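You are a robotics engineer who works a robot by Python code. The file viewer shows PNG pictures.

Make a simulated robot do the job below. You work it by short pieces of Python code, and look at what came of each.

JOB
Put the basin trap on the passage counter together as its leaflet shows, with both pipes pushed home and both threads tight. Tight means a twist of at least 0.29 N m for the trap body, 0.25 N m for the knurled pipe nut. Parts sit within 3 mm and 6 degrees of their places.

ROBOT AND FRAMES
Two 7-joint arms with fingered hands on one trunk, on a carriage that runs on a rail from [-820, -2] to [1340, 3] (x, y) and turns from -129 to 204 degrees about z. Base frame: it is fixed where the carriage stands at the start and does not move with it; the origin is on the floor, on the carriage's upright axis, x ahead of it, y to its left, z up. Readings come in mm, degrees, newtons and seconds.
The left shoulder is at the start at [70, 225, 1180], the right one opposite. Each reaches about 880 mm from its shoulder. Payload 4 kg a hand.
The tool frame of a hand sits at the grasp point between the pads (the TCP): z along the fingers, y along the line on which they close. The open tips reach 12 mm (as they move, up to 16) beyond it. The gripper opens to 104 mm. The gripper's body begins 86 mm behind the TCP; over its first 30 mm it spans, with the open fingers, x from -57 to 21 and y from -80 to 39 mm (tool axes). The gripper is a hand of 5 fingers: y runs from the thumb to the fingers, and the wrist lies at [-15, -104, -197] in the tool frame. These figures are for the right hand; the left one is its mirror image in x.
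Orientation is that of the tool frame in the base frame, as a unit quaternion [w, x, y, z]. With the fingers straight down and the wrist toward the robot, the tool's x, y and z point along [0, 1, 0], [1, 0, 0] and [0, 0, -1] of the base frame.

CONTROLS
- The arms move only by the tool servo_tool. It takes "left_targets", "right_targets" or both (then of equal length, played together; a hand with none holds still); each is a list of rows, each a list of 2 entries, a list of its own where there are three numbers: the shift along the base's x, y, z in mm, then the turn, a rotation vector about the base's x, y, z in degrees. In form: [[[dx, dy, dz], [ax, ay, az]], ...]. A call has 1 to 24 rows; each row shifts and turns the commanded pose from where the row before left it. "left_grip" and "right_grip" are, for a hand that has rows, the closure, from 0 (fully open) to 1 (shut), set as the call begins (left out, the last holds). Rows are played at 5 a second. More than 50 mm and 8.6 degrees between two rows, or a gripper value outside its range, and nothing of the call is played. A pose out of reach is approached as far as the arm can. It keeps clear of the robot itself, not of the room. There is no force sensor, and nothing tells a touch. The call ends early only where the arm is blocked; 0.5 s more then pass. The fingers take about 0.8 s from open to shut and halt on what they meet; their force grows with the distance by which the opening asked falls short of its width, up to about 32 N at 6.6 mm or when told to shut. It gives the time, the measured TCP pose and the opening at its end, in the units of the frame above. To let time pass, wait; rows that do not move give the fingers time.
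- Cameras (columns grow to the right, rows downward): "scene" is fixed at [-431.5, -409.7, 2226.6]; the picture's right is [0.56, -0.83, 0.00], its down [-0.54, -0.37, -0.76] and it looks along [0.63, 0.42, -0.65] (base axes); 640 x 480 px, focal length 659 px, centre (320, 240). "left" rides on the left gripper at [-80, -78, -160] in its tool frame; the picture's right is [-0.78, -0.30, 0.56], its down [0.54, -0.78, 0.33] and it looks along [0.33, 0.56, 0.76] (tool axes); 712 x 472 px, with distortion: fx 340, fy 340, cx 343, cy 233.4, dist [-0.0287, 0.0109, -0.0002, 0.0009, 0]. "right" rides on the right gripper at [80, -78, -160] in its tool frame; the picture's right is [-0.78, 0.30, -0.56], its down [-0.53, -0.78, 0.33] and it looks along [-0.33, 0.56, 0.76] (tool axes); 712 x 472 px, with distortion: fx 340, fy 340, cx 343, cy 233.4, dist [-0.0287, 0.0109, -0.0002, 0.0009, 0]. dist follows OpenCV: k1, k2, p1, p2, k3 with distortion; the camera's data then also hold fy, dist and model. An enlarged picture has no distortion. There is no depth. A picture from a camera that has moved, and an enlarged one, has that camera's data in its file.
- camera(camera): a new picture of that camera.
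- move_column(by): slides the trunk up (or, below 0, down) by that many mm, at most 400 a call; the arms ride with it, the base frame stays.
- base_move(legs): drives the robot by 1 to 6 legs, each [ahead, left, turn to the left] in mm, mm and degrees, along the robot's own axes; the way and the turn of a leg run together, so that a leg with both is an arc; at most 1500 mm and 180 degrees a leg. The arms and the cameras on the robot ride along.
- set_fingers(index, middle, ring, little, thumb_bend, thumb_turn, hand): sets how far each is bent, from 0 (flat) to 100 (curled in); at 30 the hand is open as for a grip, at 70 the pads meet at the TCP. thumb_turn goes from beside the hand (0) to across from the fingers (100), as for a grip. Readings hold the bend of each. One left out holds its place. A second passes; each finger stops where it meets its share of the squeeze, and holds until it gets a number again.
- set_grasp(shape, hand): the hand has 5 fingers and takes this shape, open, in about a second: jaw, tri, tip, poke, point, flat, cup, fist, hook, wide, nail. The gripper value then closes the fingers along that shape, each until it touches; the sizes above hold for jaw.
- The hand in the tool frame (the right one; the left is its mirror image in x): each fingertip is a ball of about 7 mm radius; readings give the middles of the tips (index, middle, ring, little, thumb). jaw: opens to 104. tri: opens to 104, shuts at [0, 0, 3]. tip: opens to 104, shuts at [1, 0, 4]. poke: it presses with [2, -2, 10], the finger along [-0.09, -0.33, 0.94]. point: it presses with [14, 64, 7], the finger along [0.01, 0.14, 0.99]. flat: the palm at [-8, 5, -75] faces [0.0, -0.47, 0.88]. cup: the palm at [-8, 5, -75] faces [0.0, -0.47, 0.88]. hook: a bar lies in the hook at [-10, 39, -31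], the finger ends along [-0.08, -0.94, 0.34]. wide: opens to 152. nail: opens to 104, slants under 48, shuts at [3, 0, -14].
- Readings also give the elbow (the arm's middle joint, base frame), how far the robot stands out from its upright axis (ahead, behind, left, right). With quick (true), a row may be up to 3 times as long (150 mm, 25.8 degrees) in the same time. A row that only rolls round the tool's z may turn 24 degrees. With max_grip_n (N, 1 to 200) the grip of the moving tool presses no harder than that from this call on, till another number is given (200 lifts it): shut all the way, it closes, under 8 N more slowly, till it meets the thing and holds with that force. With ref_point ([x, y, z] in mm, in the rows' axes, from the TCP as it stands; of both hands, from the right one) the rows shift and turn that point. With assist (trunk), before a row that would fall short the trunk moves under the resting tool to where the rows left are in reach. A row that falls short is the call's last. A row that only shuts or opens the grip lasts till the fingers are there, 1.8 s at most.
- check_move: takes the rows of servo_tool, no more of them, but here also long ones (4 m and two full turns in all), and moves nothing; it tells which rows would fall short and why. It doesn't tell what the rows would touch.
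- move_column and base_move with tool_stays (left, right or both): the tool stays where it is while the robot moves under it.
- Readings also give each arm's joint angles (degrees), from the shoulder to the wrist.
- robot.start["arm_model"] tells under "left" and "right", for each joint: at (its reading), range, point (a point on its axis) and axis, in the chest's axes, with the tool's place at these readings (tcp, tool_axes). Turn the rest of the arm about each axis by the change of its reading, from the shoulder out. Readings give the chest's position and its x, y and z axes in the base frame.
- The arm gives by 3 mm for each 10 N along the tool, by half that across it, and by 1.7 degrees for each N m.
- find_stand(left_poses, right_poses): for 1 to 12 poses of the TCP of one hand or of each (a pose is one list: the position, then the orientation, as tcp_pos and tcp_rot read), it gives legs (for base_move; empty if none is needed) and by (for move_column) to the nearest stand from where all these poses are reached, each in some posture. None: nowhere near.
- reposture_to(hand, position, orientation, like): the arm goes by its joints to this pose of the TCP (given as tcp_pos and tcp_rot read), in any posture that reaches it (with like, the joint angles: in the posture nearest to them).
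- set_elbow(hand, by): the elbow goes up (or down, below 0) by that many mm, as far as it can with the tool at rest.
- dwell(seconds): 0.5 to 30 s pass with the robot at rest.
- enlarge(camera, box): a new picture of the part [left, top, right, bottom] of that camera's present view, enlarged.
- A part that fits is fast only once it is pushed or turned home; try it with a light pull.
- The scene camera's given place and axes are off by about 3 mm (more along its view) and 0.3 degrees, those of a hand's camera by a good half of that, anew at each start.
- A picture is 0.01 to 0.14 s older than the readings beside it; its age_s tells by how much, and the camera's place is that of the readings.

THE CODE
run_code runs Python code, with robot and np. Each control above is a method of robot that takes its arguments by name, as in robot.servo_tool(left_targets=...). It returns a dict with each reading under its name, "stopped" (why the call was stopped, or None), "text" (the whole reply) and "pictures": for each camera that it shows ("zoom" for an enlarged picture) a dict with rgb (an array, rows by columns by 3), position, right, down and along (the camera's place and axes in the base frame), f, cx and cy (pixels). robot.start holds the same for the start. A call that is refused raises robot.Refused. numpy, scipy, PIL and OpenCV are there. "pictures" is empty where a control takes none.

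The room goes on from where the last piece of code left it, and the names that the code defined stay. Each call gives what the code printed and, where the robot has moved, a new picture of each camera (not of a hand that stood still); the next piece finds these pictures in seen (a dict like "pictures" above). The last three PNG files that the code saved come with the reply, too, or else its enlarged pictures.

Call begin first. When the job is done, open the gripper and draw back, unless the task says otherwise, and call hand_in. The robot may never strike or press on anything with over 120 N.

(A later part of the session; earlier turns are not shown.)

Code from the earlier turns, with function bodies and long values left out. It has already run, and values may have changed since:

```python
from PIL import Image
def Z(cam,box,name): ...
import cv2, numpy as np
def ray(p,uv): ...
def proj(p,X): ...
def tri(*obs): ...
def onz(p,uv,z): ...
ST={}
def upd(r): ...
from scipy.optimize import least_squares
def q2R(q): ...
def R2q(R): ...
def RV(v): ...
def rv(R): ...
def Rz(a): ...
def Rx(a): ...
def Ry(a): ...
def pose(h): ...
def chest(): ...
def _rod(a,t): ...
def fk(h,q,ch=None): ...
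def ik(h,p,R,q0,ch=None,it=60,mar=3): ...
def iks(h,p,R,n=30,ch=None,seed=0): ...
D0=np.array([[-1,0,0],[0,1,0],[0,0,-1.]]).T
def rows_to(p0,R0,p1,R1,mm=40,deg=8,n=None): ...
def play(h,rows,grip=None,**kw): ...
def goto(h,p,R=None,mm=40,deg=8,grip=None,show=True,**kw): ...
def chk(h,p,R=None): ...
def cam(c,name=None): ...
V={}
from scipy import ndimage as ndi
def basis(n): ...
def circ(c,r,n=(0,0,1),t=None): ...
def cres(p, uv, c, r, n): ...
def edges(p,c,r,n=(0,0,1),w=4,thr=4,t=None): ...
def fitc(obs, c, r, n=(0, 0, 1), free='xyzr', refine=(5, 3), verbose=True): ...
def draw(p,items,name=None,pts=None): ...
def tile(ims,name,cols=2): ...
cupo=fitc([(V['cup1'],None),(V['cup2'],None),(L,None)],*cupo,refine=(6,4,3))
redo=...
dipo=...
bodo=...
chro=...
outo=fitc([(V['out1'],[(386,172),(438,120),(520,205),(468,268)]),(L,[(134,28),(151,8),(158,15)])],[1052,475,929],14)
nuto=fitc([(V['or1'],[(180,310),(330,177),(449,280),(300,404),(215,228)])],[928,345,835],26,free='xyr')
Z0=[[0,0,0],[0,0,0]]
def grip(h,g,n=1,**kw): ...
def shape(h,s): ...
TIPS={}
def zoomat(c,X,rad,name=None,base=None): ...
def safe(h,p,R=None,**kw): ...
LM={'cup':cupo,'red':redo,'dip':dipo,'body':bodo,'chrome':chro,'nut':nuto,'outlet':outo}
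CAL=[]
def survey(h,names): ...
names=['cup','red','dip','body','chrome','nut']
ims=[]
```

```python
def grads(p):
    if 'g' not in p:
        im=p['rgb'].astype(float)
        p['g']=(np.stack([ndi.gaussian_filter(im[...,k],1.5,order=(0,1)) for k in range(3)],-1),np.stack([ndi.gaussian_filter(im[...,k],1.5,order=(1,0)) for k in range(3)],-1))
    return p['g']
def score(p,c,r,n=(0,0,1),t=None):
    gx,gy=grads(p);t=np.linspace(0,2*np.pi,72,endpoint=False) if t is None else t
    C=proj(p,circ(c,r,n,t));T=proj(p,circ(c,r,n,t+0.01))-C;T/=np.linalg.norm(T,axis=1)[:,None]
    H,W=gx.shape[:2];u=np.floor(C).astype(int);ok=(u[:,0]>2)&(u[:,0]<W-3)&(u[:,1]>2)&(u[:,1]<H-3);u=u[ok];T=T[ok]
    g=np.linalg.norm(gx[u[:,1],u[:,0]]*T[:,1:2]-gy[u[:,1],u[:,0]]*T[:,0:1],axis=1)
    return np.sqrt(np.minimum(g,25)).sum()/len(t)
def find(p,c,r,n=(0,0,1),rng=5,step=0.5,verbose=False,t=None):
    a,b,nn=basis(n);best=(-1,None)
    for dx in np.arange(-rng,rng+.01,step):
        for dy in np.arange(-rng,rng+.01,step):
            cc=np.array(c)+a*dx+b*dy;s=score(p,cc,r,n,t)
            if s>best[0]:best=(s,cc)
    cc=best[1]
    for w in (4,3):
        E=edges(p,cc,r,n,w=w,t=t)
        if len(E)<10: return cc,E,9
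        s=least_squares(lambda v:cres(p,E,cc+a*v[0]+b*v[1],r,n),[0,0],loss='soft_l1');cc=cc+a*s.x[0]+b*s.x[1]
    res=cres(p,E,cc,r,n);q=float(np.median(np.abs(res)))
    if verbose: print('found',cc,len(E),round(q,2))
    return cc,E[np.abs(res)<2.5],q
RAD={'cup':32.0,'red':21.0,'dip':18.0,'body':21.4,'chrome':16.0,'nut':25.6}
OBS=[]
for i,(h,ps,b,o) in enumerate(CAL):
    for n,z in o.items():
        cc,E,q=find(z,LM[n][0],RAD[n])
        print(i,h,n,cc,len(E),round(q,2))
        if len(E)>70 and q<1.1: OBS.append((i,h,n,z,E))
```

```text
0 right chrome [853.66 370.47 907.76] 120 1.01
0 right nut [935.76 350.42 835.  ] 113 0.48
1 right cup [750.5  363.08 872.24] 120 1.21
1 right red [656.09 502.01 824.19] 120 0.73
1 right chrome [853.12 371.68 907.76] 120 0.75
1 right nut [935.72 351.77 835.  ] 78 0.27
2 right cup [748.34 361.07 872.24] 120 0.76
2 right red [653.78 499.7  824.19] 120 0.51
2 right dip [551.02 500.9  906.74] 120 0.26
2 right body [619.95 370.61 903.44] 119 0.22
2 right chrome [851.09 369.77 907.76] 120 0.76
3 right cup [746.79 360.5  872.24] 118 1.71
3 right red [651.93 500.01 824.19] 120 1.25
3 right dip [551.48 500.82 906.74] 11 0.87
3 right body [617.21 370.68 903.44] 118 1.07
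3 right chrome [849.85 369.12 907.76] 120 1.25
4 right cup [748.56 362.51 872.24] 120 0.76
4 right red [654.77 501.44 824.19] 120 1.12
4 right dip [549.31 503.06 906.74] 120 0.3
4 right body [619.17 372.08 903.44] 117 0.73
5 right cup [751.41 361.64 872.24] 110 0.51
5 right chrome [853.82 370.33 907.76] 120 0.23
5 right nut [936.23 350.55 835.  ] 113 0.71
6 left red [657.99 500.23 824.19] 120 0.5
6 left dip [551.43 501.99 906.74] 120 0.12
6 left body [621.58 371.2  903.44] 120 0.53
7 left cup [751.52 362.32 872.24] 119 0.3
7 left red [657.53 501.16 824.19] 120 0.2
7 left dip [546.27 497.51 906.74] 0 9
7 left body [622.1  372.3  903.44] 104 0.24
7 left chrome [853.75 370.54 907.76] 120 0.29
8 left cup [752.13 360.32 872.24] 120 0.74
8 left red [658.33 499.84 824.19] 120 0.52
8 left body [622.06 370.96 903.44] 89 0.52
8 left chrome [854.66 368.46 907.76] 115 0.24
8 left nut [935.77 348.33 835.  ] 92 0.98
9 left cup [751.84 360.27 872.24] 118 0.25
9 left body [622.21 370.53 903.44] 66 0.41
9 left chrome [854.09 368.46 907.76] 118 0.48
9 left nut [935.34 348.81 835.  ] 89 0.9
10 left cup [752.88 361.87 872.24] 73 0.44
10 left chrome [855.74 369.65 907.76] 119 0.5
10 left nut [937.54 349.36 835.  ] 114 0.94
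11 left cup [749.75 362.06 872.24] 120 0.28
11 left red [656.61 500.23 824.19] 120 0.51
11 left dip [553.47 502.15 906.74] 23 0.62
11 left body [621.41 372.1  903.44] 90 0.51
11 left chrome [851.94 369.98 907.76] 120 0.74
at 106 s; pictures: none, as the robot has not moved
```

```python
def campose(p,dp,dw):
    M=np.array([p['right'],p['down'],p['along']],float).T
    U,_,Vt=np.linalg.svd(M);M=U@Vt
    q=dict(p);q['position']=np.array(p['position'],float)+M@dp;M2=M@RV(dw)
    q['right'],q['down'],q['along']=M2[:,0],M2[:,1],M2[:,2];return q
def pres(p,E,c,r,n=(0,0,1)):
    # radial residual in mm in the circle's plane
    d=np.c_[(E[:,0]-p['cx'])/p['f'],(E[:,1]-p['cy'])/p['f'],np.ones(len(E))]@np.array([p['right'],p['down'],p['along']])
    n=np.array(n,float);t=((np.array(c)-p['position'])@n)/(d@n);X=p['position']+d*t[:,None]
    return np.linalg.norm(X-c,axis=1)-r
OBS=[]
for i,(h,ps,b,o) in enumerate(CAL):
    for n,z in o.items():
        cc,E,q=find(z,LM[n][0],RAD[n],rng=6,step=0.75)
        if len(E)>70 and q<1.8: OBS.append((i,h,n,z,E[::2]))
nv=len(CAL)
def unp(v):
    return {'left':v[0:6],'right':v[6:12]},{n:v[12+4*k:16+4*k] for k,n in enumerate(names)},v[12+4*len(names):].reshape(nv,6)
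def fres(v):
    m,l,pv=unp(v);out=[]
    for i,h,n,z,E in OBS:
        out.append(pres(campose(z,m[h][:3]+pv[i,:3],m[h][3:]+pv[i,3:]),E,l[n][:3],l[n][3])/0.4)
    for h in m: out+= [m[h][:3]/2,m[h][3:]/0.2]
    out+=[pv[:,:3].ravel()/0.35,pv[:,3:].ravel()/0.07]
    return np.concatenate(out)
v0=np.r_[np.zeros(12),np.concatenate([np.r_[LM[n][0],RAD[n]] for n in names]),np.zeros(nv*6)]
s=least_squares(fres,v0,loss='soft_l1');MNT,l,pv=unp(s.x)
print(MNT);[print(n,l[n]) for n in l];print(pv)
sd=np.sqrt(np.diag(np.linalg.inv(s.jac.T@s.jac)));print(sd[:36])
def fix(p,c=None):
    c=c or p['cam']
    if c=='scene' or p.get('fixed'): return p
    q=campose(p,MNT[c][:3],MNT[c][3:]);q['fixed']=True;q['cam']=c;return q
for i,h,n,z,E in OBS:
    cc,_,q=find(fix(z),l[n][:3],l[n][3],rng=1);print(i,h,n,(cc-l[n][:3])[:2],round(q,2),end=' | ')
```

```text
{'left': array([-0.01,  1.87, -1.13,  0.04, -0.05, -0.24]), 'right': array([-0.78,  1.4 , -1.06, -0.01, -0.06,  0.09])}
cup [750.58 360.52 873.9   31.97]
red [656.98 498.58 826.26  20.96]
dip [549.56 502.41 904.22  18.17]
body [620.9  370.39 903.07  21.48]
chrome [852.81 368.92 908.93  15.99]
nut [934.67 349.03 836.13  25.42]
[[-0.11 -0.42 -0.05  0.08  0.04 -0.05]
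 [-0.21  0.06 -0.03 -0.02 -0.04  0.04]
 [ 0.22  0.13 -0.13 -0.03  0.09  0.08]
 [-1.03 -0.03  0.48 -0.03 -0.03 -0.08]
 [ 0.1   0.5  -0.29  0.04 -0.06 -0.04]
 [ 0.65 -0.15  0.11 -0.01  0.01  0.08]
 [-0.14 -0.1   0.92 -0.01  0.    0.  ]
 [-0.08  0.16 -0.34  0.03  0.06  0.08]
 [ 0.59  0.05  0.44  0.   -0.09 -0.03]
 [ 0.   -0.12 -0.15  0.1   0.03  0.02]
 [ 0.17  1.06  0.09 -0.14 -0.01 -0.05]
 [-0.35 -0.47 -1.43 -0.01 -0.02 -0.02]]
[0.97 0.72 1.3  0.08 0.07 0.09 0.98 0.68 1.3  0.08 0.07 0.09 0.3  0.28 1.92 0.1  0.52 0.57 2.03 0.07 0.76 0.69 1.91 0.07 0.52 0.4  1.88 0.07 0.41 0.3  1.87
 0.05 0.68 0.45 2.05 0.1 ]
0 right chrome [ 0.31 -0.59] 0.49 | 0 right nut [ 0.07 -0.79] 0.23 | 1 right cup [0.32 0.34] 0.28 | 1 right red [0.16 0.37] 0.0 | 1 right chrome [0.19 0.39] 0.24 | 1 right nut [0.43 0.41] 0.24 | 2 right cup [ 0.08 -0.64] 0.22 | 2 right red [-0.02 -1.01] 0.24 | 2 right dip [ 0.34 -1.25] 0.48 | 2 right body [ 0.3 -0.8] 0.43 | 2 right chrome [ 0.02 -0.43] 0.27 | 3 right cup [-0.94  0.28] 0.79 | 3 right red [-1.13  0.84] 0.53 | 3 right body [-1.75  0.57] 0.61 | 3 right chrome [-0.71  0.38] 0.72 | 4 right cup [-0.74  0.39] 0.24 | 4 right red [-0.19  0.36] 0.49 | 4 right dip [-0.44  0.49] 0.23 | 4 right body [-0.53  0.27] 0.26 | 5 right cup [-0.44 -0.43] 0.25 | 5 right chrome [-0.66 -0.29] 0.48 | 5 right nut [-0.55 -0.16] 0.24 | 6 left red [ 0.41 -0.22] 0.27 | 6 left dip [ 0.23 -0.14] 0.22 | 6 left body [ 0.37 -0.54] 0.3 | 7 left cup [0.08 0.51] 0.25 | 7 left red [-0.19  0.35] 0.26 | 7 left chrome [-0.1   0.65] 0.31 | 8 left cup [-0.12 -0.29] 0.26 | 8 left red [-0.29  0.04] 0.2 | 8 left body [-0.37  0.13] 0.29 | 8 left chrome [ 0.14 -0.24] 0.14 | 8 left nut [ 0.01 -0.42] 0.25 | 9 left cup [-0.22  0.54] 0.27 | 9 left chrome [-0.34  0.66] 0.5 | 9 left nut [-0.48  0.88] 0.24 | 10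 left cup [1.26 0.41] 0.2 | 10 left chrome [1.51 0.14] 0.23 | 10 left nut [ 1.69 -0.04] 0.24 | 11 left cup [-0.35  0.04] 0.96 | 11 left red [ 0.11 -0.53] 0.73 | 11 left body [ 0.35 -0.1 ] 0.68 | 11 left chrome [-0.76 -0.2 ] 0.94 |
at 106 s; pictures: none, as the robot has not moved
```

```python
for n in l: LM[n]=(l[n][:3].copy(),float(l[n][3]),(0,0,1))
CV={(i,n):fix(z) for i,(h,ps,b,o) in enumerate(CAL) for n,z in o.items()}
tile([CV[2,'body'],CV[3,'body'],CV[4,'body'],CV[6,'body']],'a.png')
tile([CV[10,'nut'],CV[0,'nut'],CV[2,'cup'],CV[3,'cup']],'b.png')
tile([CV[2,'dip'],CV[6,'dip'],CV[1,'red'],CV[6,'red']],'c.png')
```

```text
at 106 s; pictures: a.png, b.png, c.png
```

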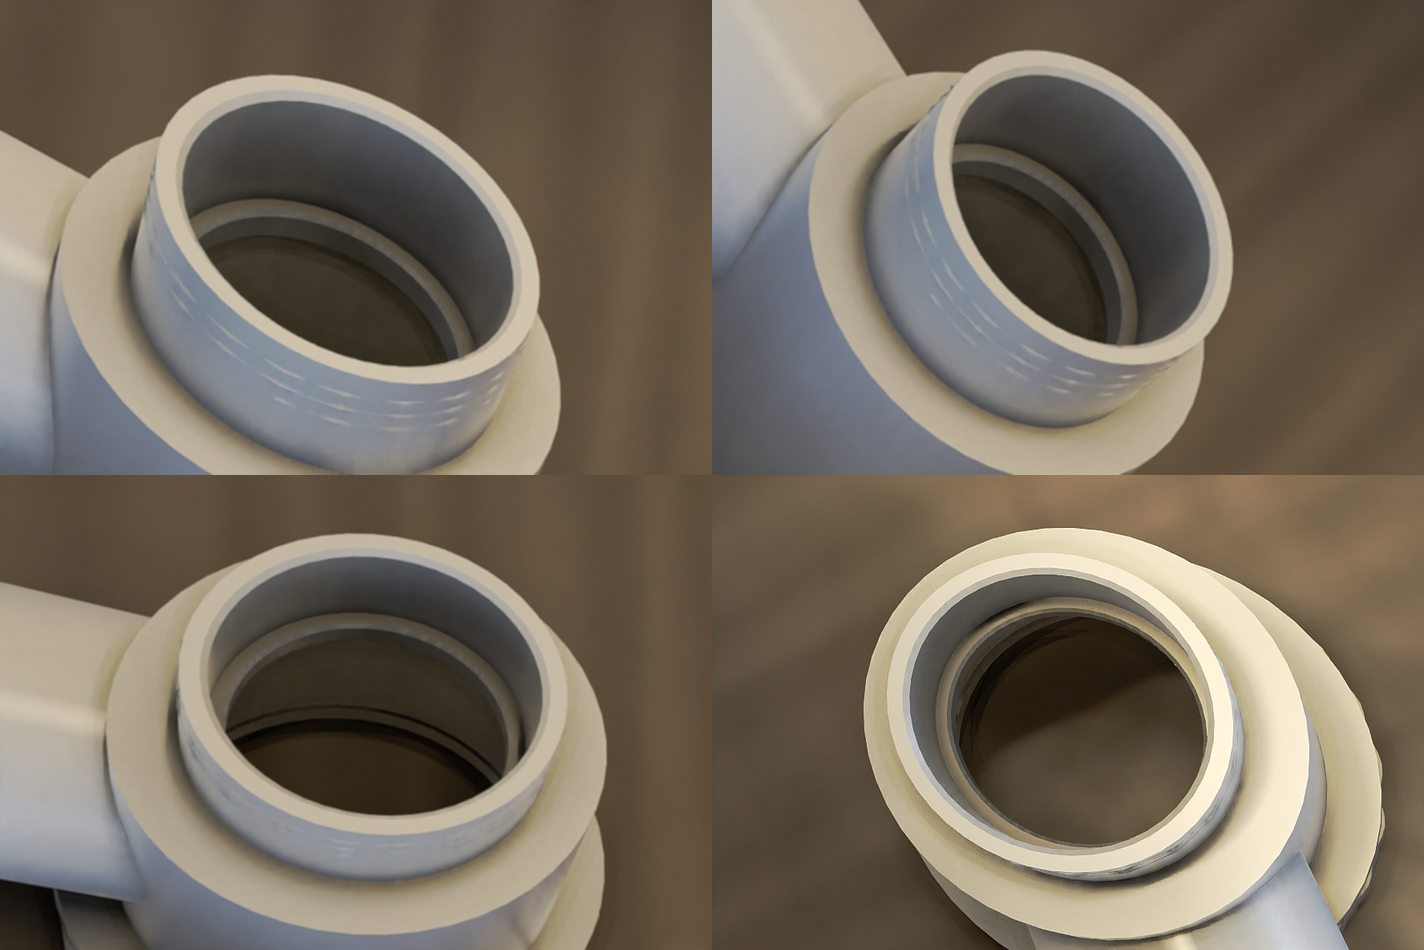

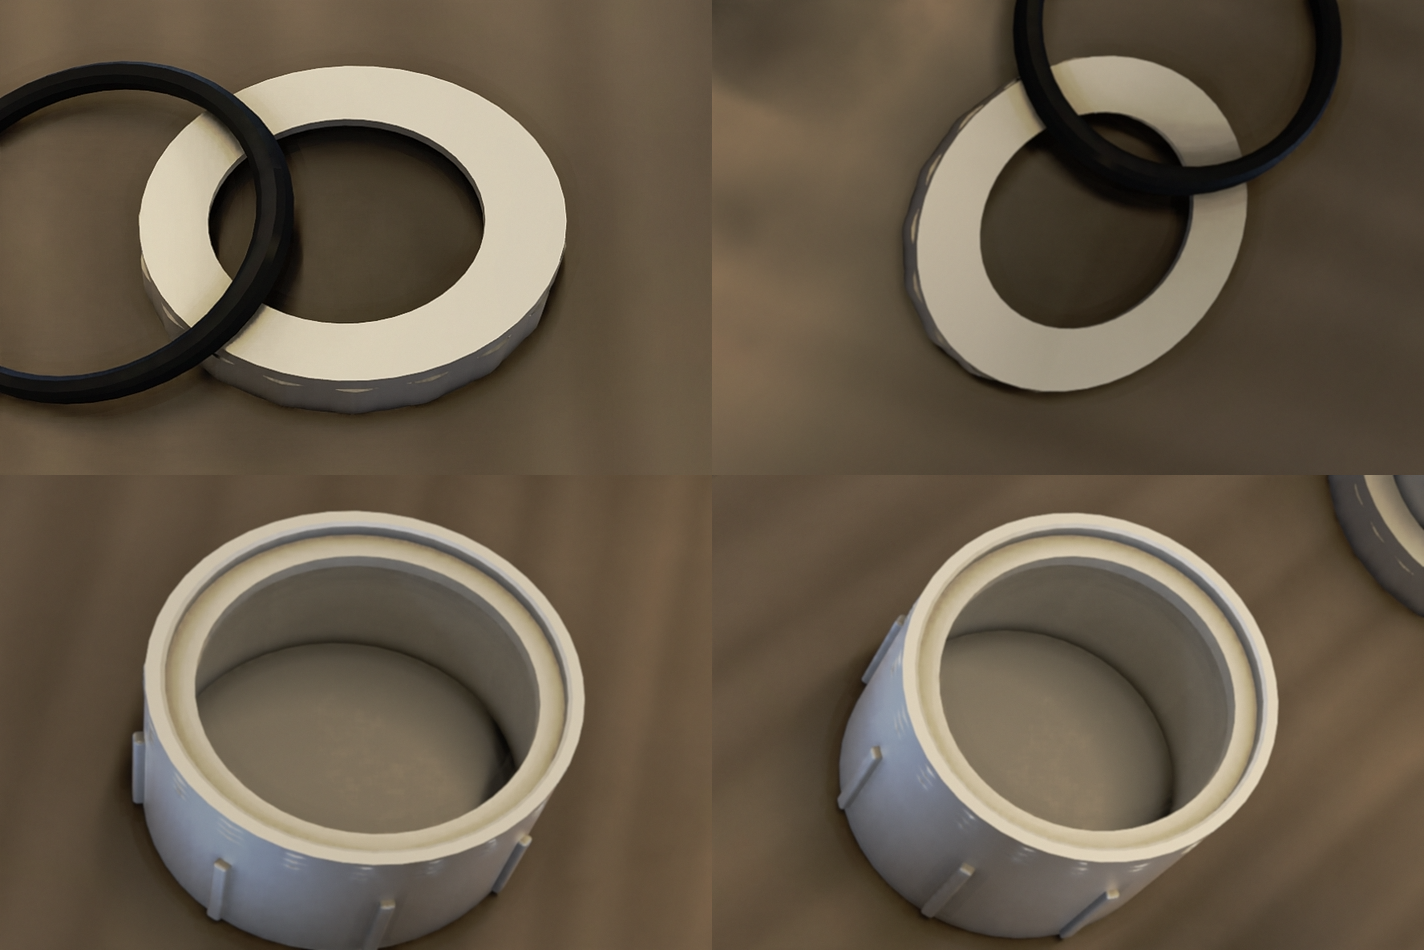

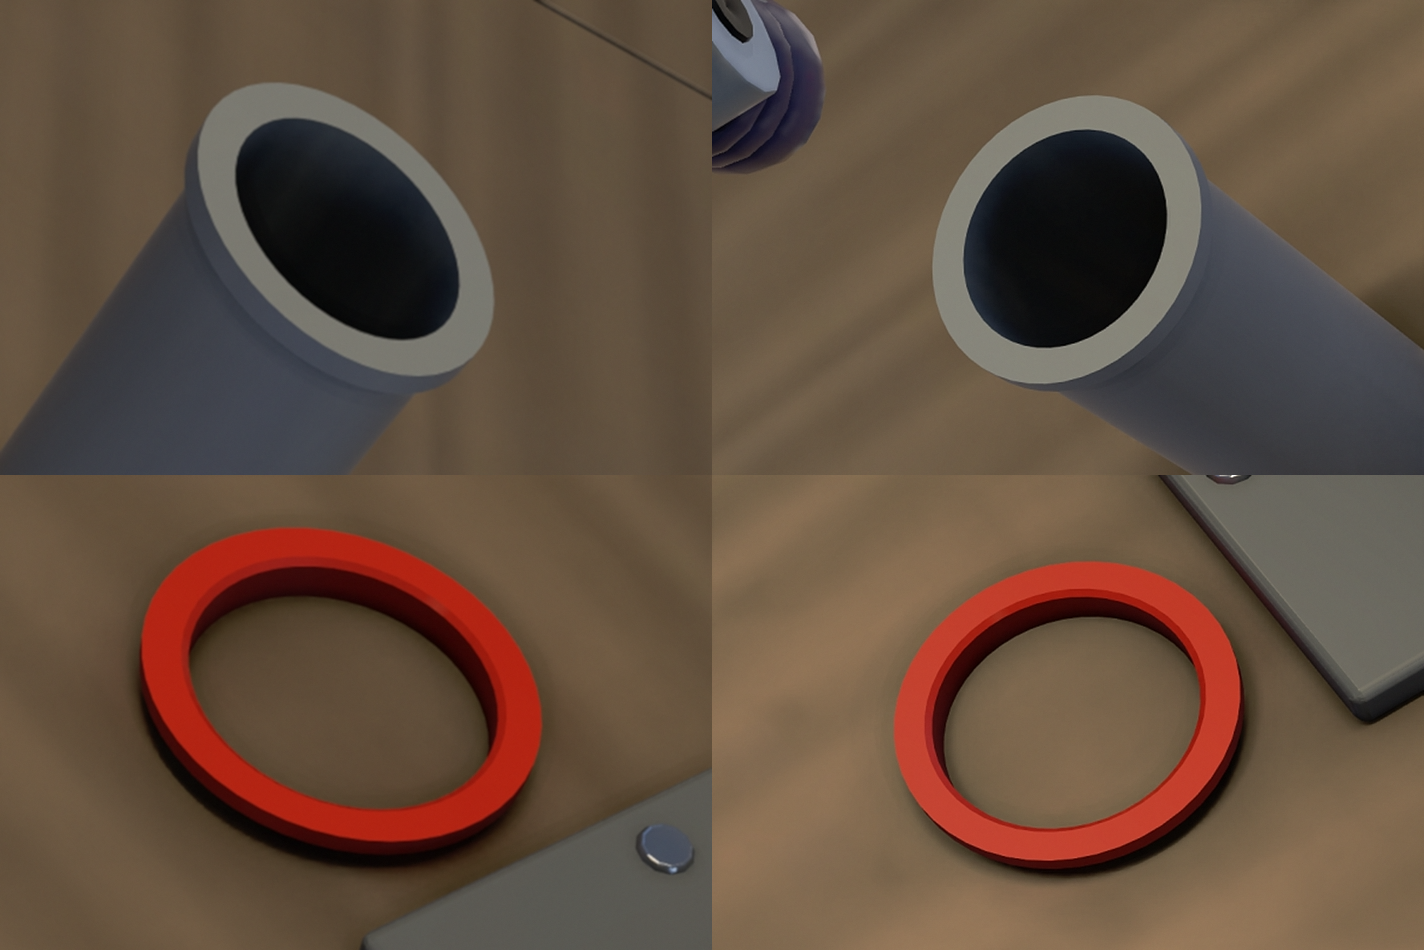

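```python
def prof(p,n,pts,z0,r0,free='zr',label=''):
    cc,_,q=find(p,LM[n][0],LM[n][1],rng=2)
    C,r,_=fitc([(p,pts)],[cc[0],cc[1],z0],r0,free=free,refine=(),verbose=False)
    print(n,label,'z %.1f (%.1f below top) r %.2f'%(C[2],LM[n][0][2]-C[2],r));return C,r
p=CV[4,'body']
prof(p,'body',[(106,270),(350,455),(607,280),(560,385),(180,405)],885,28,label='shoulder')
prof(p,'body',[(360,407),(250,375),(480,375),(180,260)],885,21.5,label='neck foot')
prof(p,'body',[(210,205),(370,82),(543,230),(380,338)],902,18.5,label='bore')
prof(p,'body',[(370,140),(260,175),(490,190)],885,18.5,label='seat')
prof(p,'body',[(370,153),(260,192),(490,215)],885,16.5,label='seat in')
p=CV[2,'cup']
prof(p,'cup',[(161,205),(360,51),(568,220),(370,374)],874,29.5,label='recess rim')
prof(p,'cup',[(195,215),(360,81),(539,235),(370,358)],870,25.5,label='ledge in')
prof(p,'cup',[(360,61),(250,88),(480,92)],870,29.5,label='ledge out')
prof(p,'cup',[(340,168),(230,195),(460,212)],824,25,label='floor')
prof(CV[3,'cup'],'cup',[(127,290),(165,390),(280,457)],820,32,free='z',label='foot')
p=CV[10,'nut']
prof(p,'nut',[(208,222),(345,120),(484,215),(350,323)],836,16.5,label='hole')
prof(p,'nut',[(360,413),(260,399),(480,378)],820,25.5,free='z',label='foot')
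p=CV[1,'red']
prof(p,'red',[(189,180),(310,91),(497,255),(380,335)],825,16,label='hole')
prof(p,'red',[(310,121),(220,140),(440,180)],820,16,label='hole foot')
prof(p,'red',[(370,378),(250,348),(480,355)],823,21,free='z',label='flange foot')
p=CV[2,'dip']
prof(p,'dip',[(420,392),(300,350),(200,240)],901,18.2,free='z',label='flange')
prof(p,'dip',[(236,175),(295,118),(459,285),(400,339)],904,14,label='bore')
p=fix(V['red1'],'left');prof(p,'dip',[(255,393),(299,345),(285,378)],820,16,label='foot')
p=fix(V['body1'],'left');prof(p,'body',[(509,215),(495,275),(485,135)],820,37,label='collar foot');prof(p,'body',[(500,205),(470,290),(440,80),(380,55)],835,37,label='collar top')
# O-ring outer contour
ob=[(fix(V['or1'],'right'),[(280,165),(400,72),(527,175),(420,263),(320,238),(490,105)]),(CV[10,'nut'],[(120,76),(276,205),(200,350),(60,388),(230,112)]),(CV[0,'nut'],[(316,40),(380,155),(490,181),(580,130),(615,40)])]
orng=fitc(ob,[945,385,831],27,free='xyzrab',refine=())
tile([draw(o[0],[orng]) for o in ob],'a.png')
```

```text
body shoulder z 886.0 (17.1 below top) r 29.02
body neck foot z 884.2 (18.9 below top) r 21.34
body bore z 902.6 (0.4 below top) r 18.40
body seat z 889.9 (13.2 below top) r 16.07
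body seat in z 887.3 (15.7 below top) r 15.28
cup recess rim z 873.5 (0.4 below top) r 29.36
cup ledge in z 870.0 (3.9 below top) r 25.32
cup ledge out z 875.2 (-1.3 below top) r 26.92
cup floor z 820.5 (53.4 below top) r 30.33
cup foot z 822.1 (51.7 below top) r 32.00
nut hole z 836.0 (0.1 below top) r 16.47
nut foot z 819.5 (16.7 below top) r 25.50
red hole z 825.5 (0.8 below top) r 16.26
red hole foot z 817.9 (8.3 below top) r 17.10
red flange foot z 823.4 (2.8 below top) r 21.00
dip flange z 901.6 (2.6 below top) r 18.20
dip bore z 904.3 (-0.1 below top) r 13.65
dip foot z 817.9 (86.4 below top) r 14.81
body collar foot z 810.0 (93.0 below top) r 34.96
body collar top z 840.6 (62.5 below top) r 36.23
c [935.02 381.04 834.36] r 26.02 n [-0.03  0.31  0.95] [(6, 0.53), (5, 0.95), (5, 4.53)]
at 106 s; pictures: a.png
```

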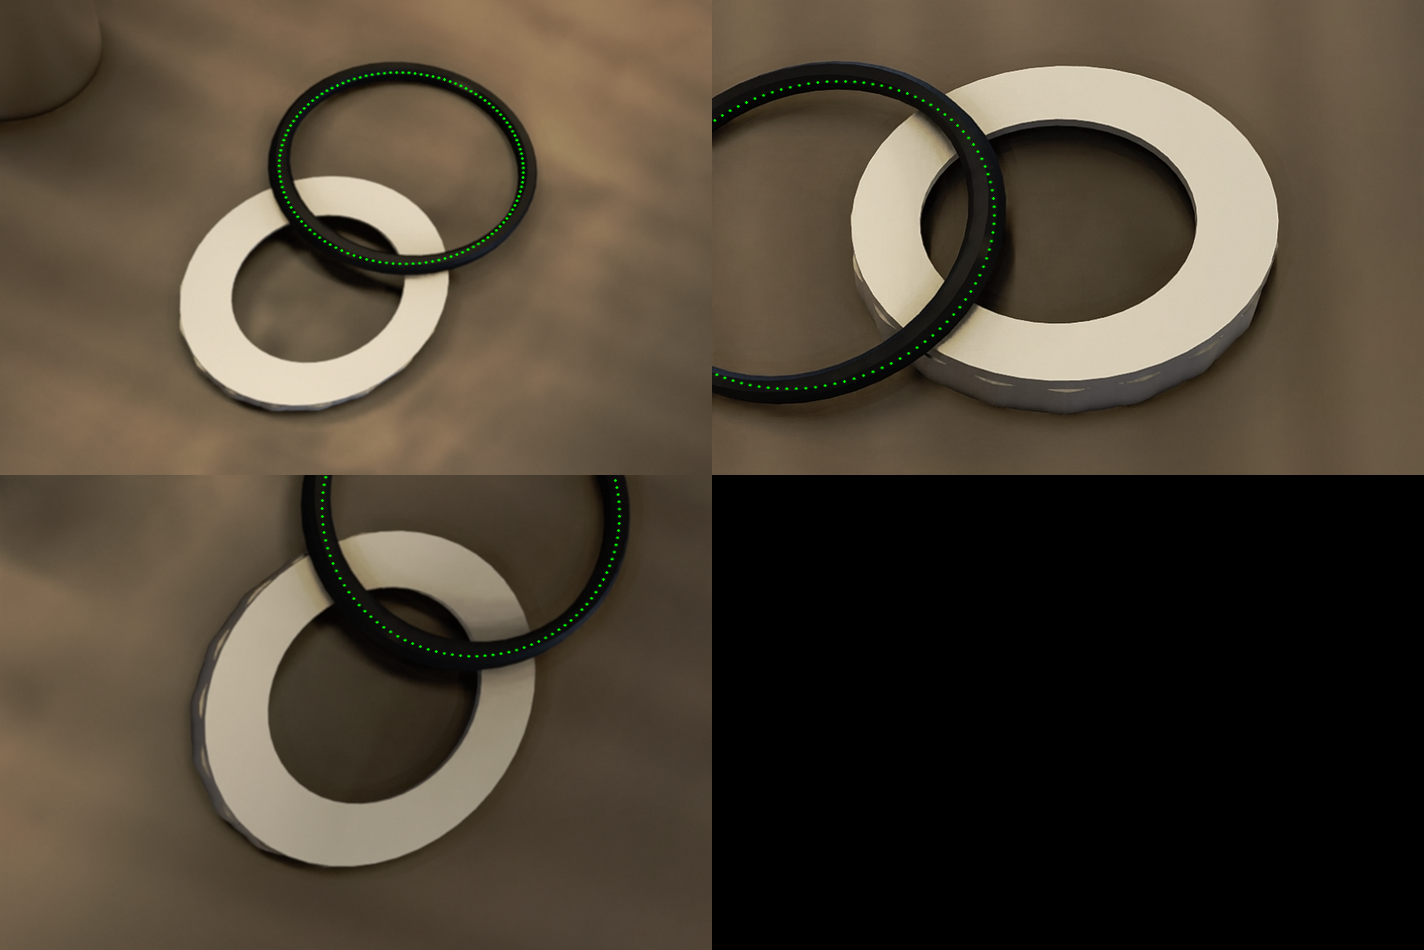

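```python
def ringpts(p,c,r,n,wmm=4.5,dark=38,t=None):
    g=ndi.gaussian_filter(p['rgb'].astype(float)[...,0],0.8)
    t=np.linspace(0,2*np.pi,90,endpoint=False) if t is None else t
    X=circ(c,r,n,t);C=proj(p,X);T=proj(p,circ(c,r,n,t+0.01))-C;T/=np.linalg.norm(T,axis=1)[:,None];N=np.c_[T[:,1],-T[:,0]]
    sc=p['f']/((np.array(c)-p['position'])@p['along']);w=wmm*sc*1.3;s=np.arange(-w,w,0.5);out=[];ws=[];H,W=g.shape
    for c0,nn in zip(C,N):
        P=c0+np.outer(s,nn)
        if P.min()<1 or P[:,0].max()>W-2 or P[:,1].max()>H-2: continue
        m=ndi.map_coordinates(g,[P[:,1]-.5,P[:,0]-.5],order=1)<dark
        if m[0] or m[-1] or not m.any(): continue
        i=np.where(m)[0];wd=(s[i[-1]]-s[i[0]])/sc
        if 2.5<wd<6.5: out.append(c0+nn*(s[i[0]]+s[i[-1]])/2);ws.append(wd)
    return np.array(out).reshape(-1,2),(np.median(ws) if ws else 0)
def fitring(ps,c,r,n,free='xyzrab',dark=45):
    for k in range(3):
        o=[(p,)+ringpts(p,c,r,n,dark=dark) for p in ps]
        c,r,n=fitc([(a,b) for a,b,_ in o],c,r,n,free=free,refine=(),verbose=(k==2))
    print('section',[round(x[2],2) for x in o]);return c,r,n
def frame(z,yaw):
    # tool z along z, closing line as near as can be to the yaw's
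    z=np.array(z,float);z/=np.linalg.norm(z);y=Rz(yaw)@np.array([0,1,0.]);y-=z*(y@z);y/=np.linalg.norm(y);return np.array([np.cross(y,z),y,z]).T
def zf(c,X,rad,name=None):
    z=zoomat(c,X,rad,name);return None if z is None else fix(z)
shape('right','tri');grip('right',0.3)
safe('left',[720,490,1030],Rz(-60)@D0)
Rr=frame(-orng[2],82)
safe('right',orng[0]+orng[2]*150,Rr)
a=zf('left',orng[0],45);b=zf('right',orng[0],45)
orng=fitring([a,b,fix(V['or1'],'right'),CV[10,'nut']],*orng)
tile([draw(a,[orng]),draw(b,[orng])],'a.png');print(ST['right_fingertips'])
```

```text
left at [ 720.3  490.8 1028.8] err [ 0.3  0.8 -1.2] [-0.04  0.16 -0.1 ] w 103.7 q [27.4, 29.1, -44.2, 103.3, 49.3, -66.2, -15.4]
right at [929.9 427.4 977.8] err [-0.29  0.5   0.7 ] [-0.16  0.19  0.09] w 75.4 q [29.1, 37.0, -46.8, 89.1, 81.6, -76.4, -47.3]
c [935.49 381.61 831.73] r 26.87 n [-0.    0.36  0.93] [(61, 4.68), (81, 6.61), (76, 0.57), (44, 4.75)]
section [np.float64(5.21), np.float64(4.59), np.float64(4.28), np.float64(4.71)]
[[9.4, 42.9, 4.1], [-9.2, 43.5, 4.4], [-25.1, -6.7, -55.4], [-35.4, -7.7, -62.9], [-0.1, -44.1, 2.2]]
at 116 s; pictures: scene, right, left, a.png
```

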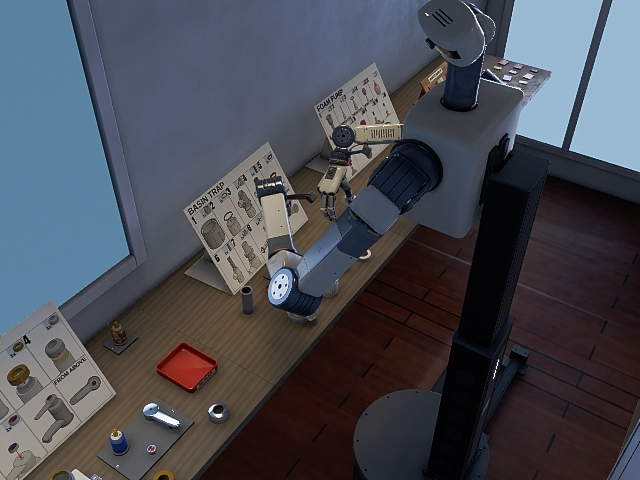

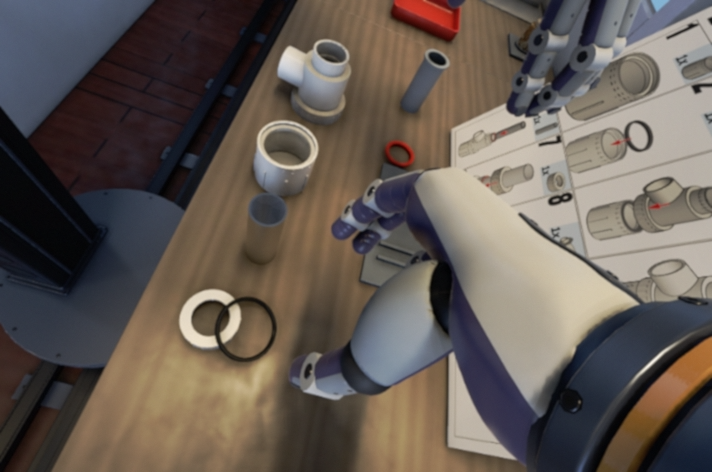

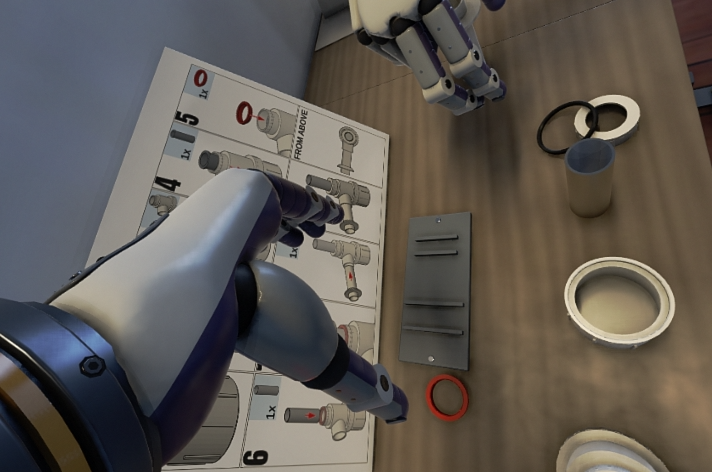

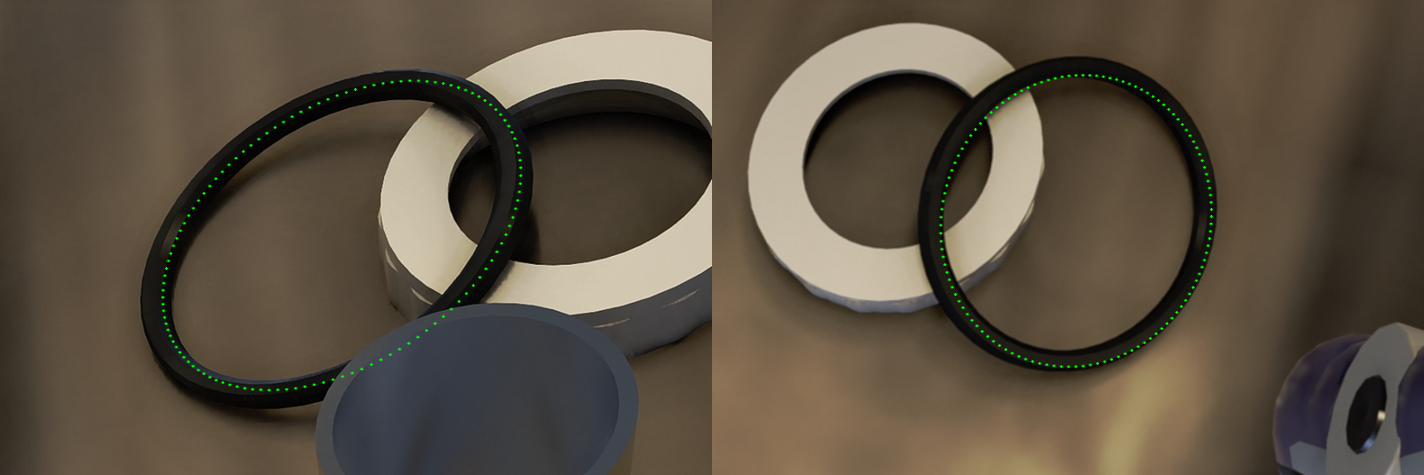

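```python
oc=np.array([935.3,381.2,832.0]);on=np.array([0,0.36,0.933])
Rr=frame(-on,86)
def tips(h,P=None,R=None):
    p,r=pose(h);P=p if P is None else P;R=r if R is None else R
    return np.array(P)+np.array(ST[h+'_fingertips'])@R.T
print(tips('right',oc+on*3.5,Rr))
safe('right',oc+on*80,Rr)
safe('right',oc+on*33,Rr,mm=12)
b=zf('right',oc+on*10,60);a=zf('left',oc+on*20,60)
fitring([b],oc,26.9,on,free='xy')
tile([draw(a,[(oc,26.9,on),tips('right')]),draw(b,[(oc,26.9,on),tips('right')])],'a.png')
```

```text
[[891.88 374.84 833.81]
 [892.49 392.08 826.84]
 [943.62 425.36 878.09]
 [945.29 437.59 881.41]
 [979.31 379.08 834.21]]
right at [935.9 409.2 906.8] err [ 0.6  -0.8   0.16] [-0.08  0.22  0.07] w 75.4 q [26.0, 32.8, -47.8, 75.8, 84.6, -74.8, -61.1]
right at [934.2 393.3 862.5] err [-1.1   0.22 -0.29] [ 0.14 -0.38  0.01] w 75.4 q [23.5, 30.3, -48.6, 70.3, 83.0, -71.2, -65.8]
c [935.91 382.07 832.  ] r 26.90 n [0.   0.36 0.93] [(41, 0.42)]
section [np.float64(4.88)]
at 118 s; pictures: scene, right, a.png
```

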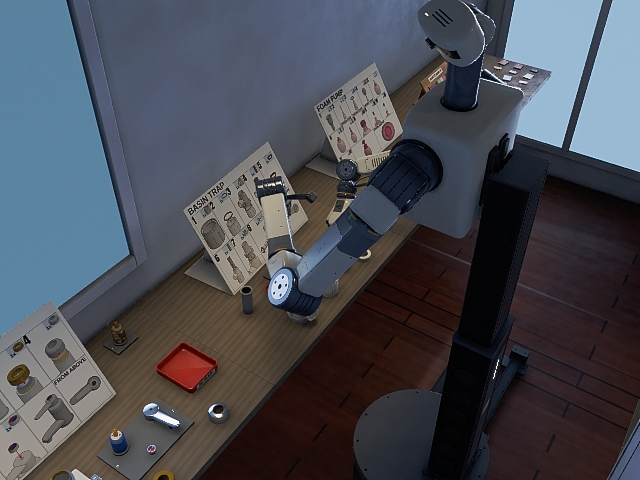

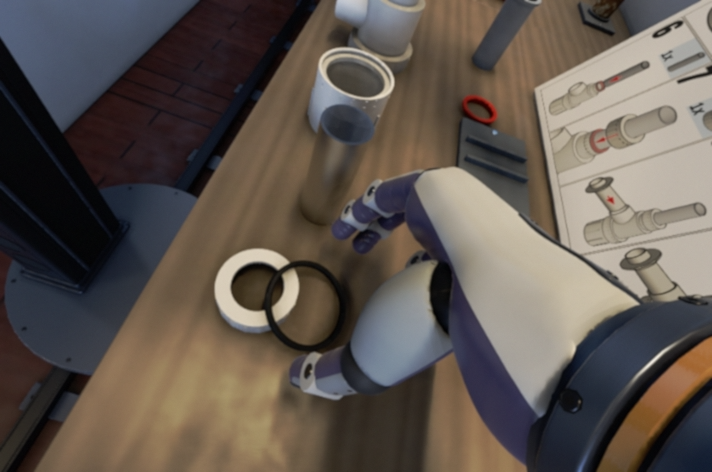

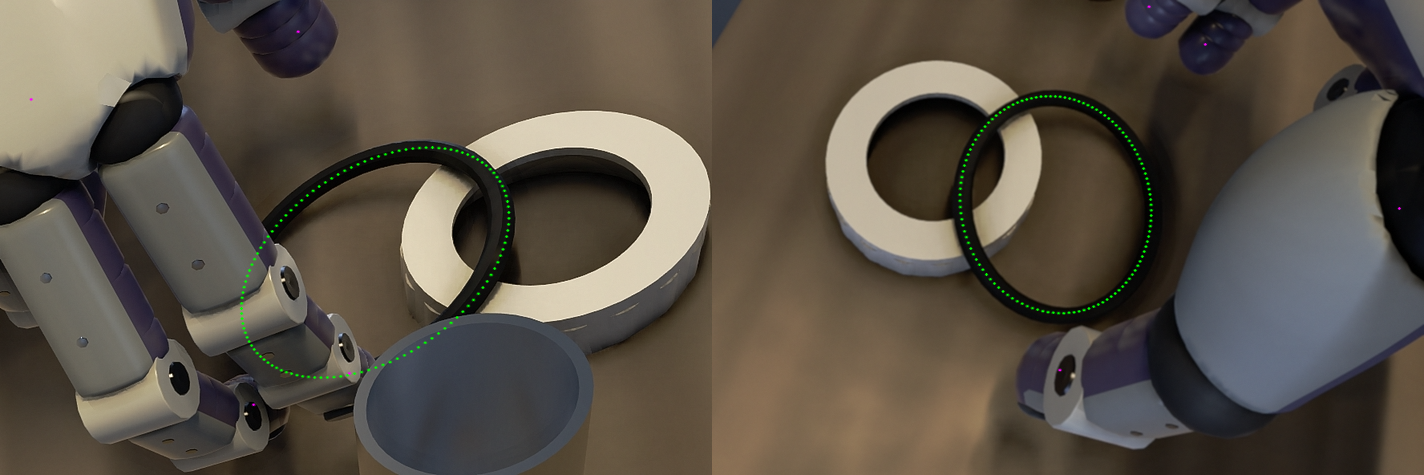

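```python
b2=fix(Z('right',[310,150,450,270],'a.png'),'right')
```

```text
at 118 s; pictures: a.png
```

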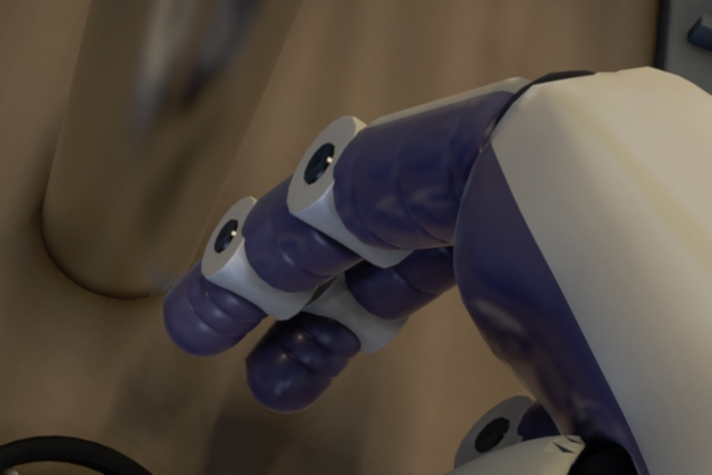

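```python
P,R=pose('right')
for n,ua,ub in [('PIP',(288,283),(319,163)),('DIP',(343,347),(226,235))]:
    X,e=tri((a,ua),(b2,ub));t=R.T@(X-P);G=oc+on*4.5+Rr@t;print(n,t,e,G,'to pipe axis',np.linalg.norm(G[:2]-LM['chrome'][0][:2]))
for uv,k in [((200,318),0),((284,375),1)]:
    o,d=ray(b2,uv);T=tips('right')[k];print(R.T@(o+d*((T-o)@d)-P))
```

```text
PIP [ 17.11  45.21 -35.95] [0.5, 0.5] [889.07 382.58 874.83] to pipe axis 38.74813411227204
DIP [ 15.45  46.09 -10.78] [0.6, 0.6] [888.3  375.12 850.72] to pipe axis 36.03302377943482
[ 8.54 41.51  4.75]
[-9.63 42.03  5.26]
at 118 s; pictures: none, as the robot has not moved
```

```python
oc=np.array([935.5,381.5,832.0])
grip('right',0.35);print(ST['right_fingertips'])
goto('right',oc+on*12,Rr,mm=8)
goto('right',oc+on*4.5,Rr,mm=4)
print(tips('right'))
b=zf('right',oc,55)
grip('right',1,max_grip_n=5);print(ST['right_grip_width'],ST['right_fingertips'],pose('right')[0])
b1=zf('right',oc,55)
tile([b,b1],'a.png')
```

```text
[[8.0, 40.9, 4.4], [-9.3, 39.3, 3.4], [-25.0, -6.8, -55.7], [-35.4, -7.7, -62.9], [0.2, -39.7, 3.7]]
right at [936.5 386.9 842.5] err [ 1.    1.08 -0.7 ] [-0.26  0.21 -0.02] w 66.5 q [22.6, 29.0, -48.6, 66.7, 83.4, -70.1, -69.1]
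right at [934.6 383.  836.1] err [-0.9  -0.12 -0.1 ] [0.56 0.02 0.02] w 66.6 q [21.7, 29.0, -48.6, 67.0, 82.7, -68.8, -69.6]
[[893.27 376.46 833.86]
 [894.39 393.03 828.61]
 [943.26 424.62 879.67]
 [944.58 437.68 882.78]
 [976.59 379.01 834.06]]
53.7 [[9.1, 32.2, 4.5], [-8.0, 33.8, 3.6], [-25.6, -6.5, -56.0], [-35.4, -7.7, -62.9], [-0.6, -35.6, 2.4]] [934.5 382.6 836.2]
at 122 s; pictures: scene, right, a.png
```

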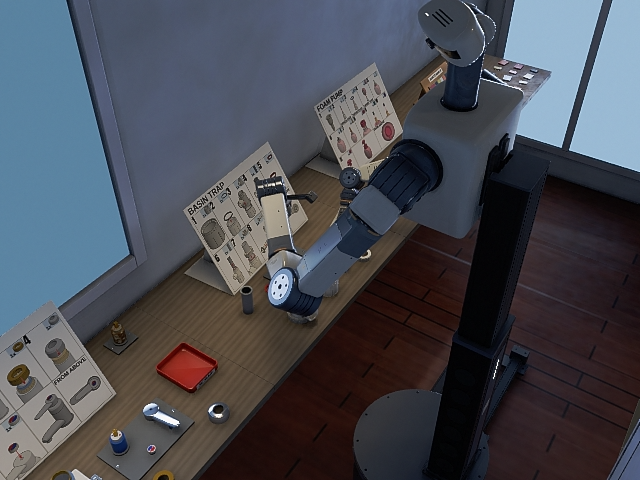

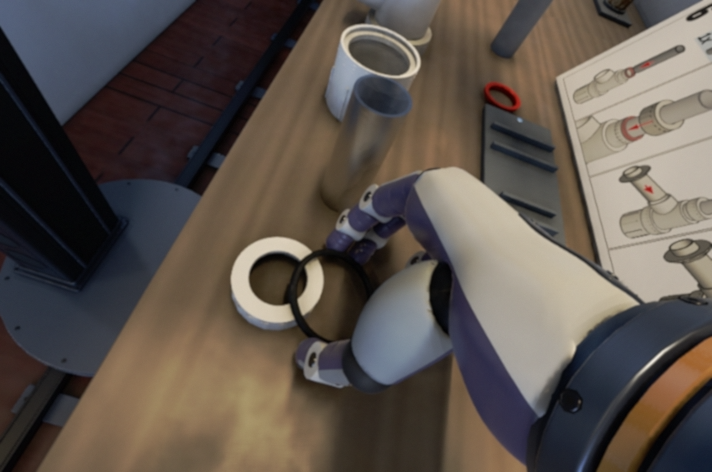

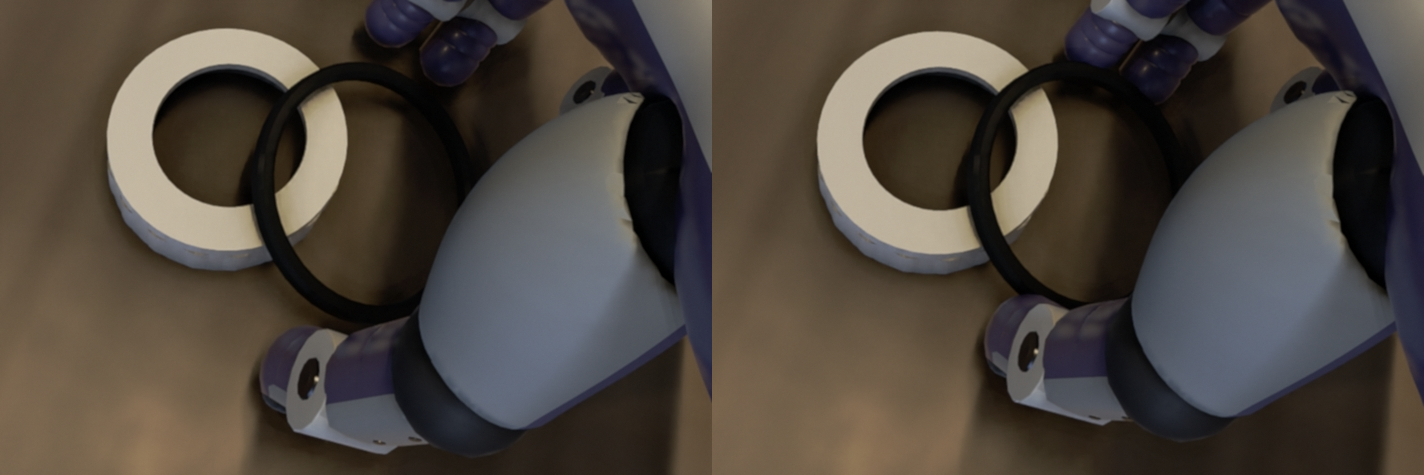

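```python
goto('right',oc+on*30,Rr,mm=7)
goto('right',oc+on*125,Rr,mm=25)
P,R=pose('right');c0=P+R@[0,-1,4.5]
b=zf('right',c0,45);a=zf('left',c0,55)
print(ST['right_grip_width'],ST['right_fingertips'])
tile([draw(b,[(c0,26.9,-R[:,2])])]+([draw(a,[(c0,26.9,-R[:,2])])] if a else []),'a.png')
```

```text
right at [935.5 392.9 858.6] err [ 0.    0.6  -1.39] [-0.02  0.12 -0.  ] w 51.5 q [23.2, 30.1, -48.2, 69.6, 83.2, -71.3, -66.7]
right at [935.4 425.  949.7] err [-0.1  -1.5   1.08] [-0.19 -0.25 -0.26] w 51.5 q [29.4, 34.5, -47.5, 80.1, 85.8, -78.2, -55.8]
51.5 [[9.1, 32.2, 4.5], [-7.5, 32.6, 4.0], [-24.5, -6.1, -63.6], [-37.0, -7.7, -69.1], [-0.1, -33.5, 3.0]]
at 124 s; pictures: scene, right, a.png
```

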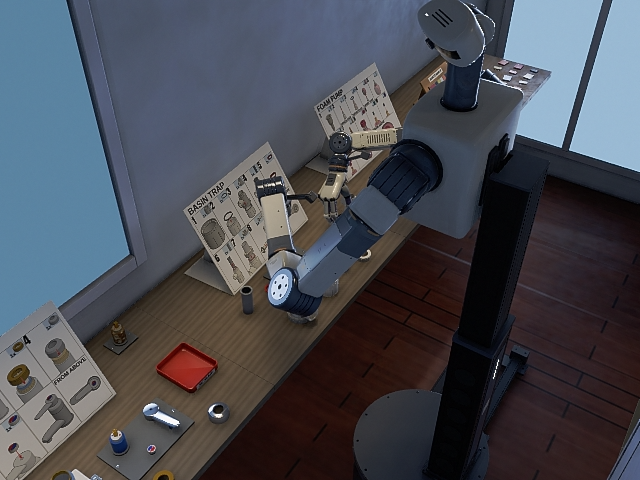

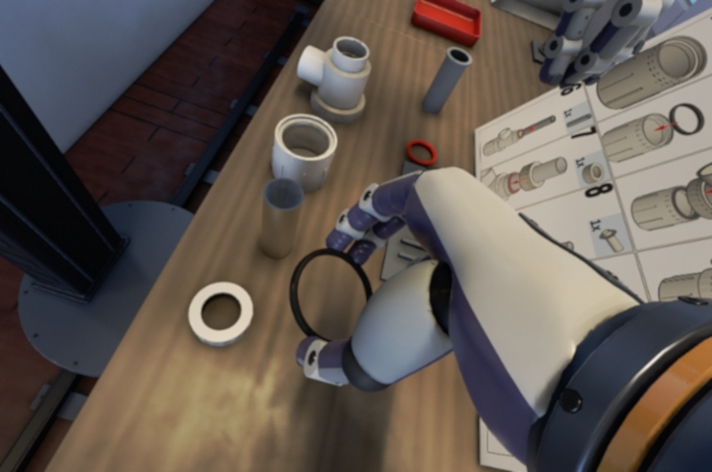

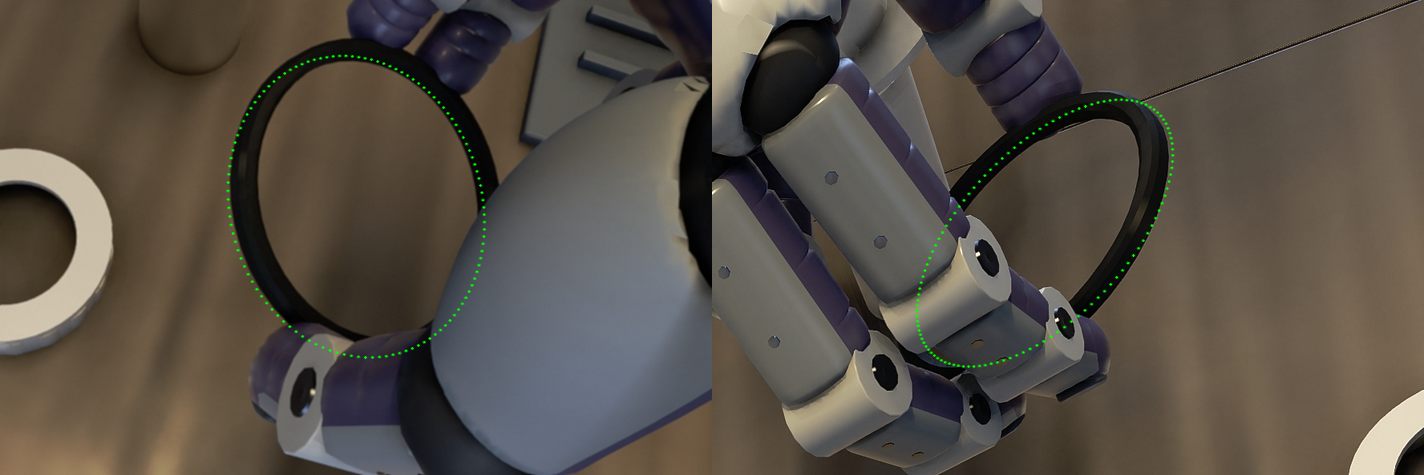

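```python
ob=[(b,[(245,190),(270,90),(345,49),(420,72),(480,160),(258,275),(290,313)]),(a,[(260,185),(330,125),(400,104),(440,135),(425,215),(380,292)])]
f1=fitc(ob,c0,26.9,-R[:,2],free='xyzab',refine=())
print(R.T@(f1[0]-P),R.T@f1[2])
f2=fitc(ob[:1],c0,26.9,-R[:,2],free='xyzab',refine=())
print(R.T@(f2[0]-P),R.T@f2[2])
f3=fitring([b],*f1,free='xyzab',dark=32);print(R.T@(f3[0]-P),R.T@f3[2])
tile([draw(b,[f1,f3,tips('right')]),draw(a,[f1,f3,tips('right')])],'a.png')
```

```text
c [935.44 424.95 946.48] r 26.90 n [0.01 0.42 0.91] [(7, 1.73), (6, 2.74)]
[-1.12  0.05  3.02] [-0.07 -0.01 -1.  ]
c [936.59 424.38 949.36] r 26.90 n [-0.    0.43  0.9 ] [(7, 0.5)]
[ 0.37 -1.21  0.54] [-0.07  0.01 -1.  ]
c [934.77 424.84 946.07] r 26.90 n [-0.01  0.41  0.91] [(56, 0.26)]
section [np.float64(4.1)]
[-1.12  0.72  3.44] [-0.05  0.01 -1.  ]
at 124 s; pictures: a.png
```

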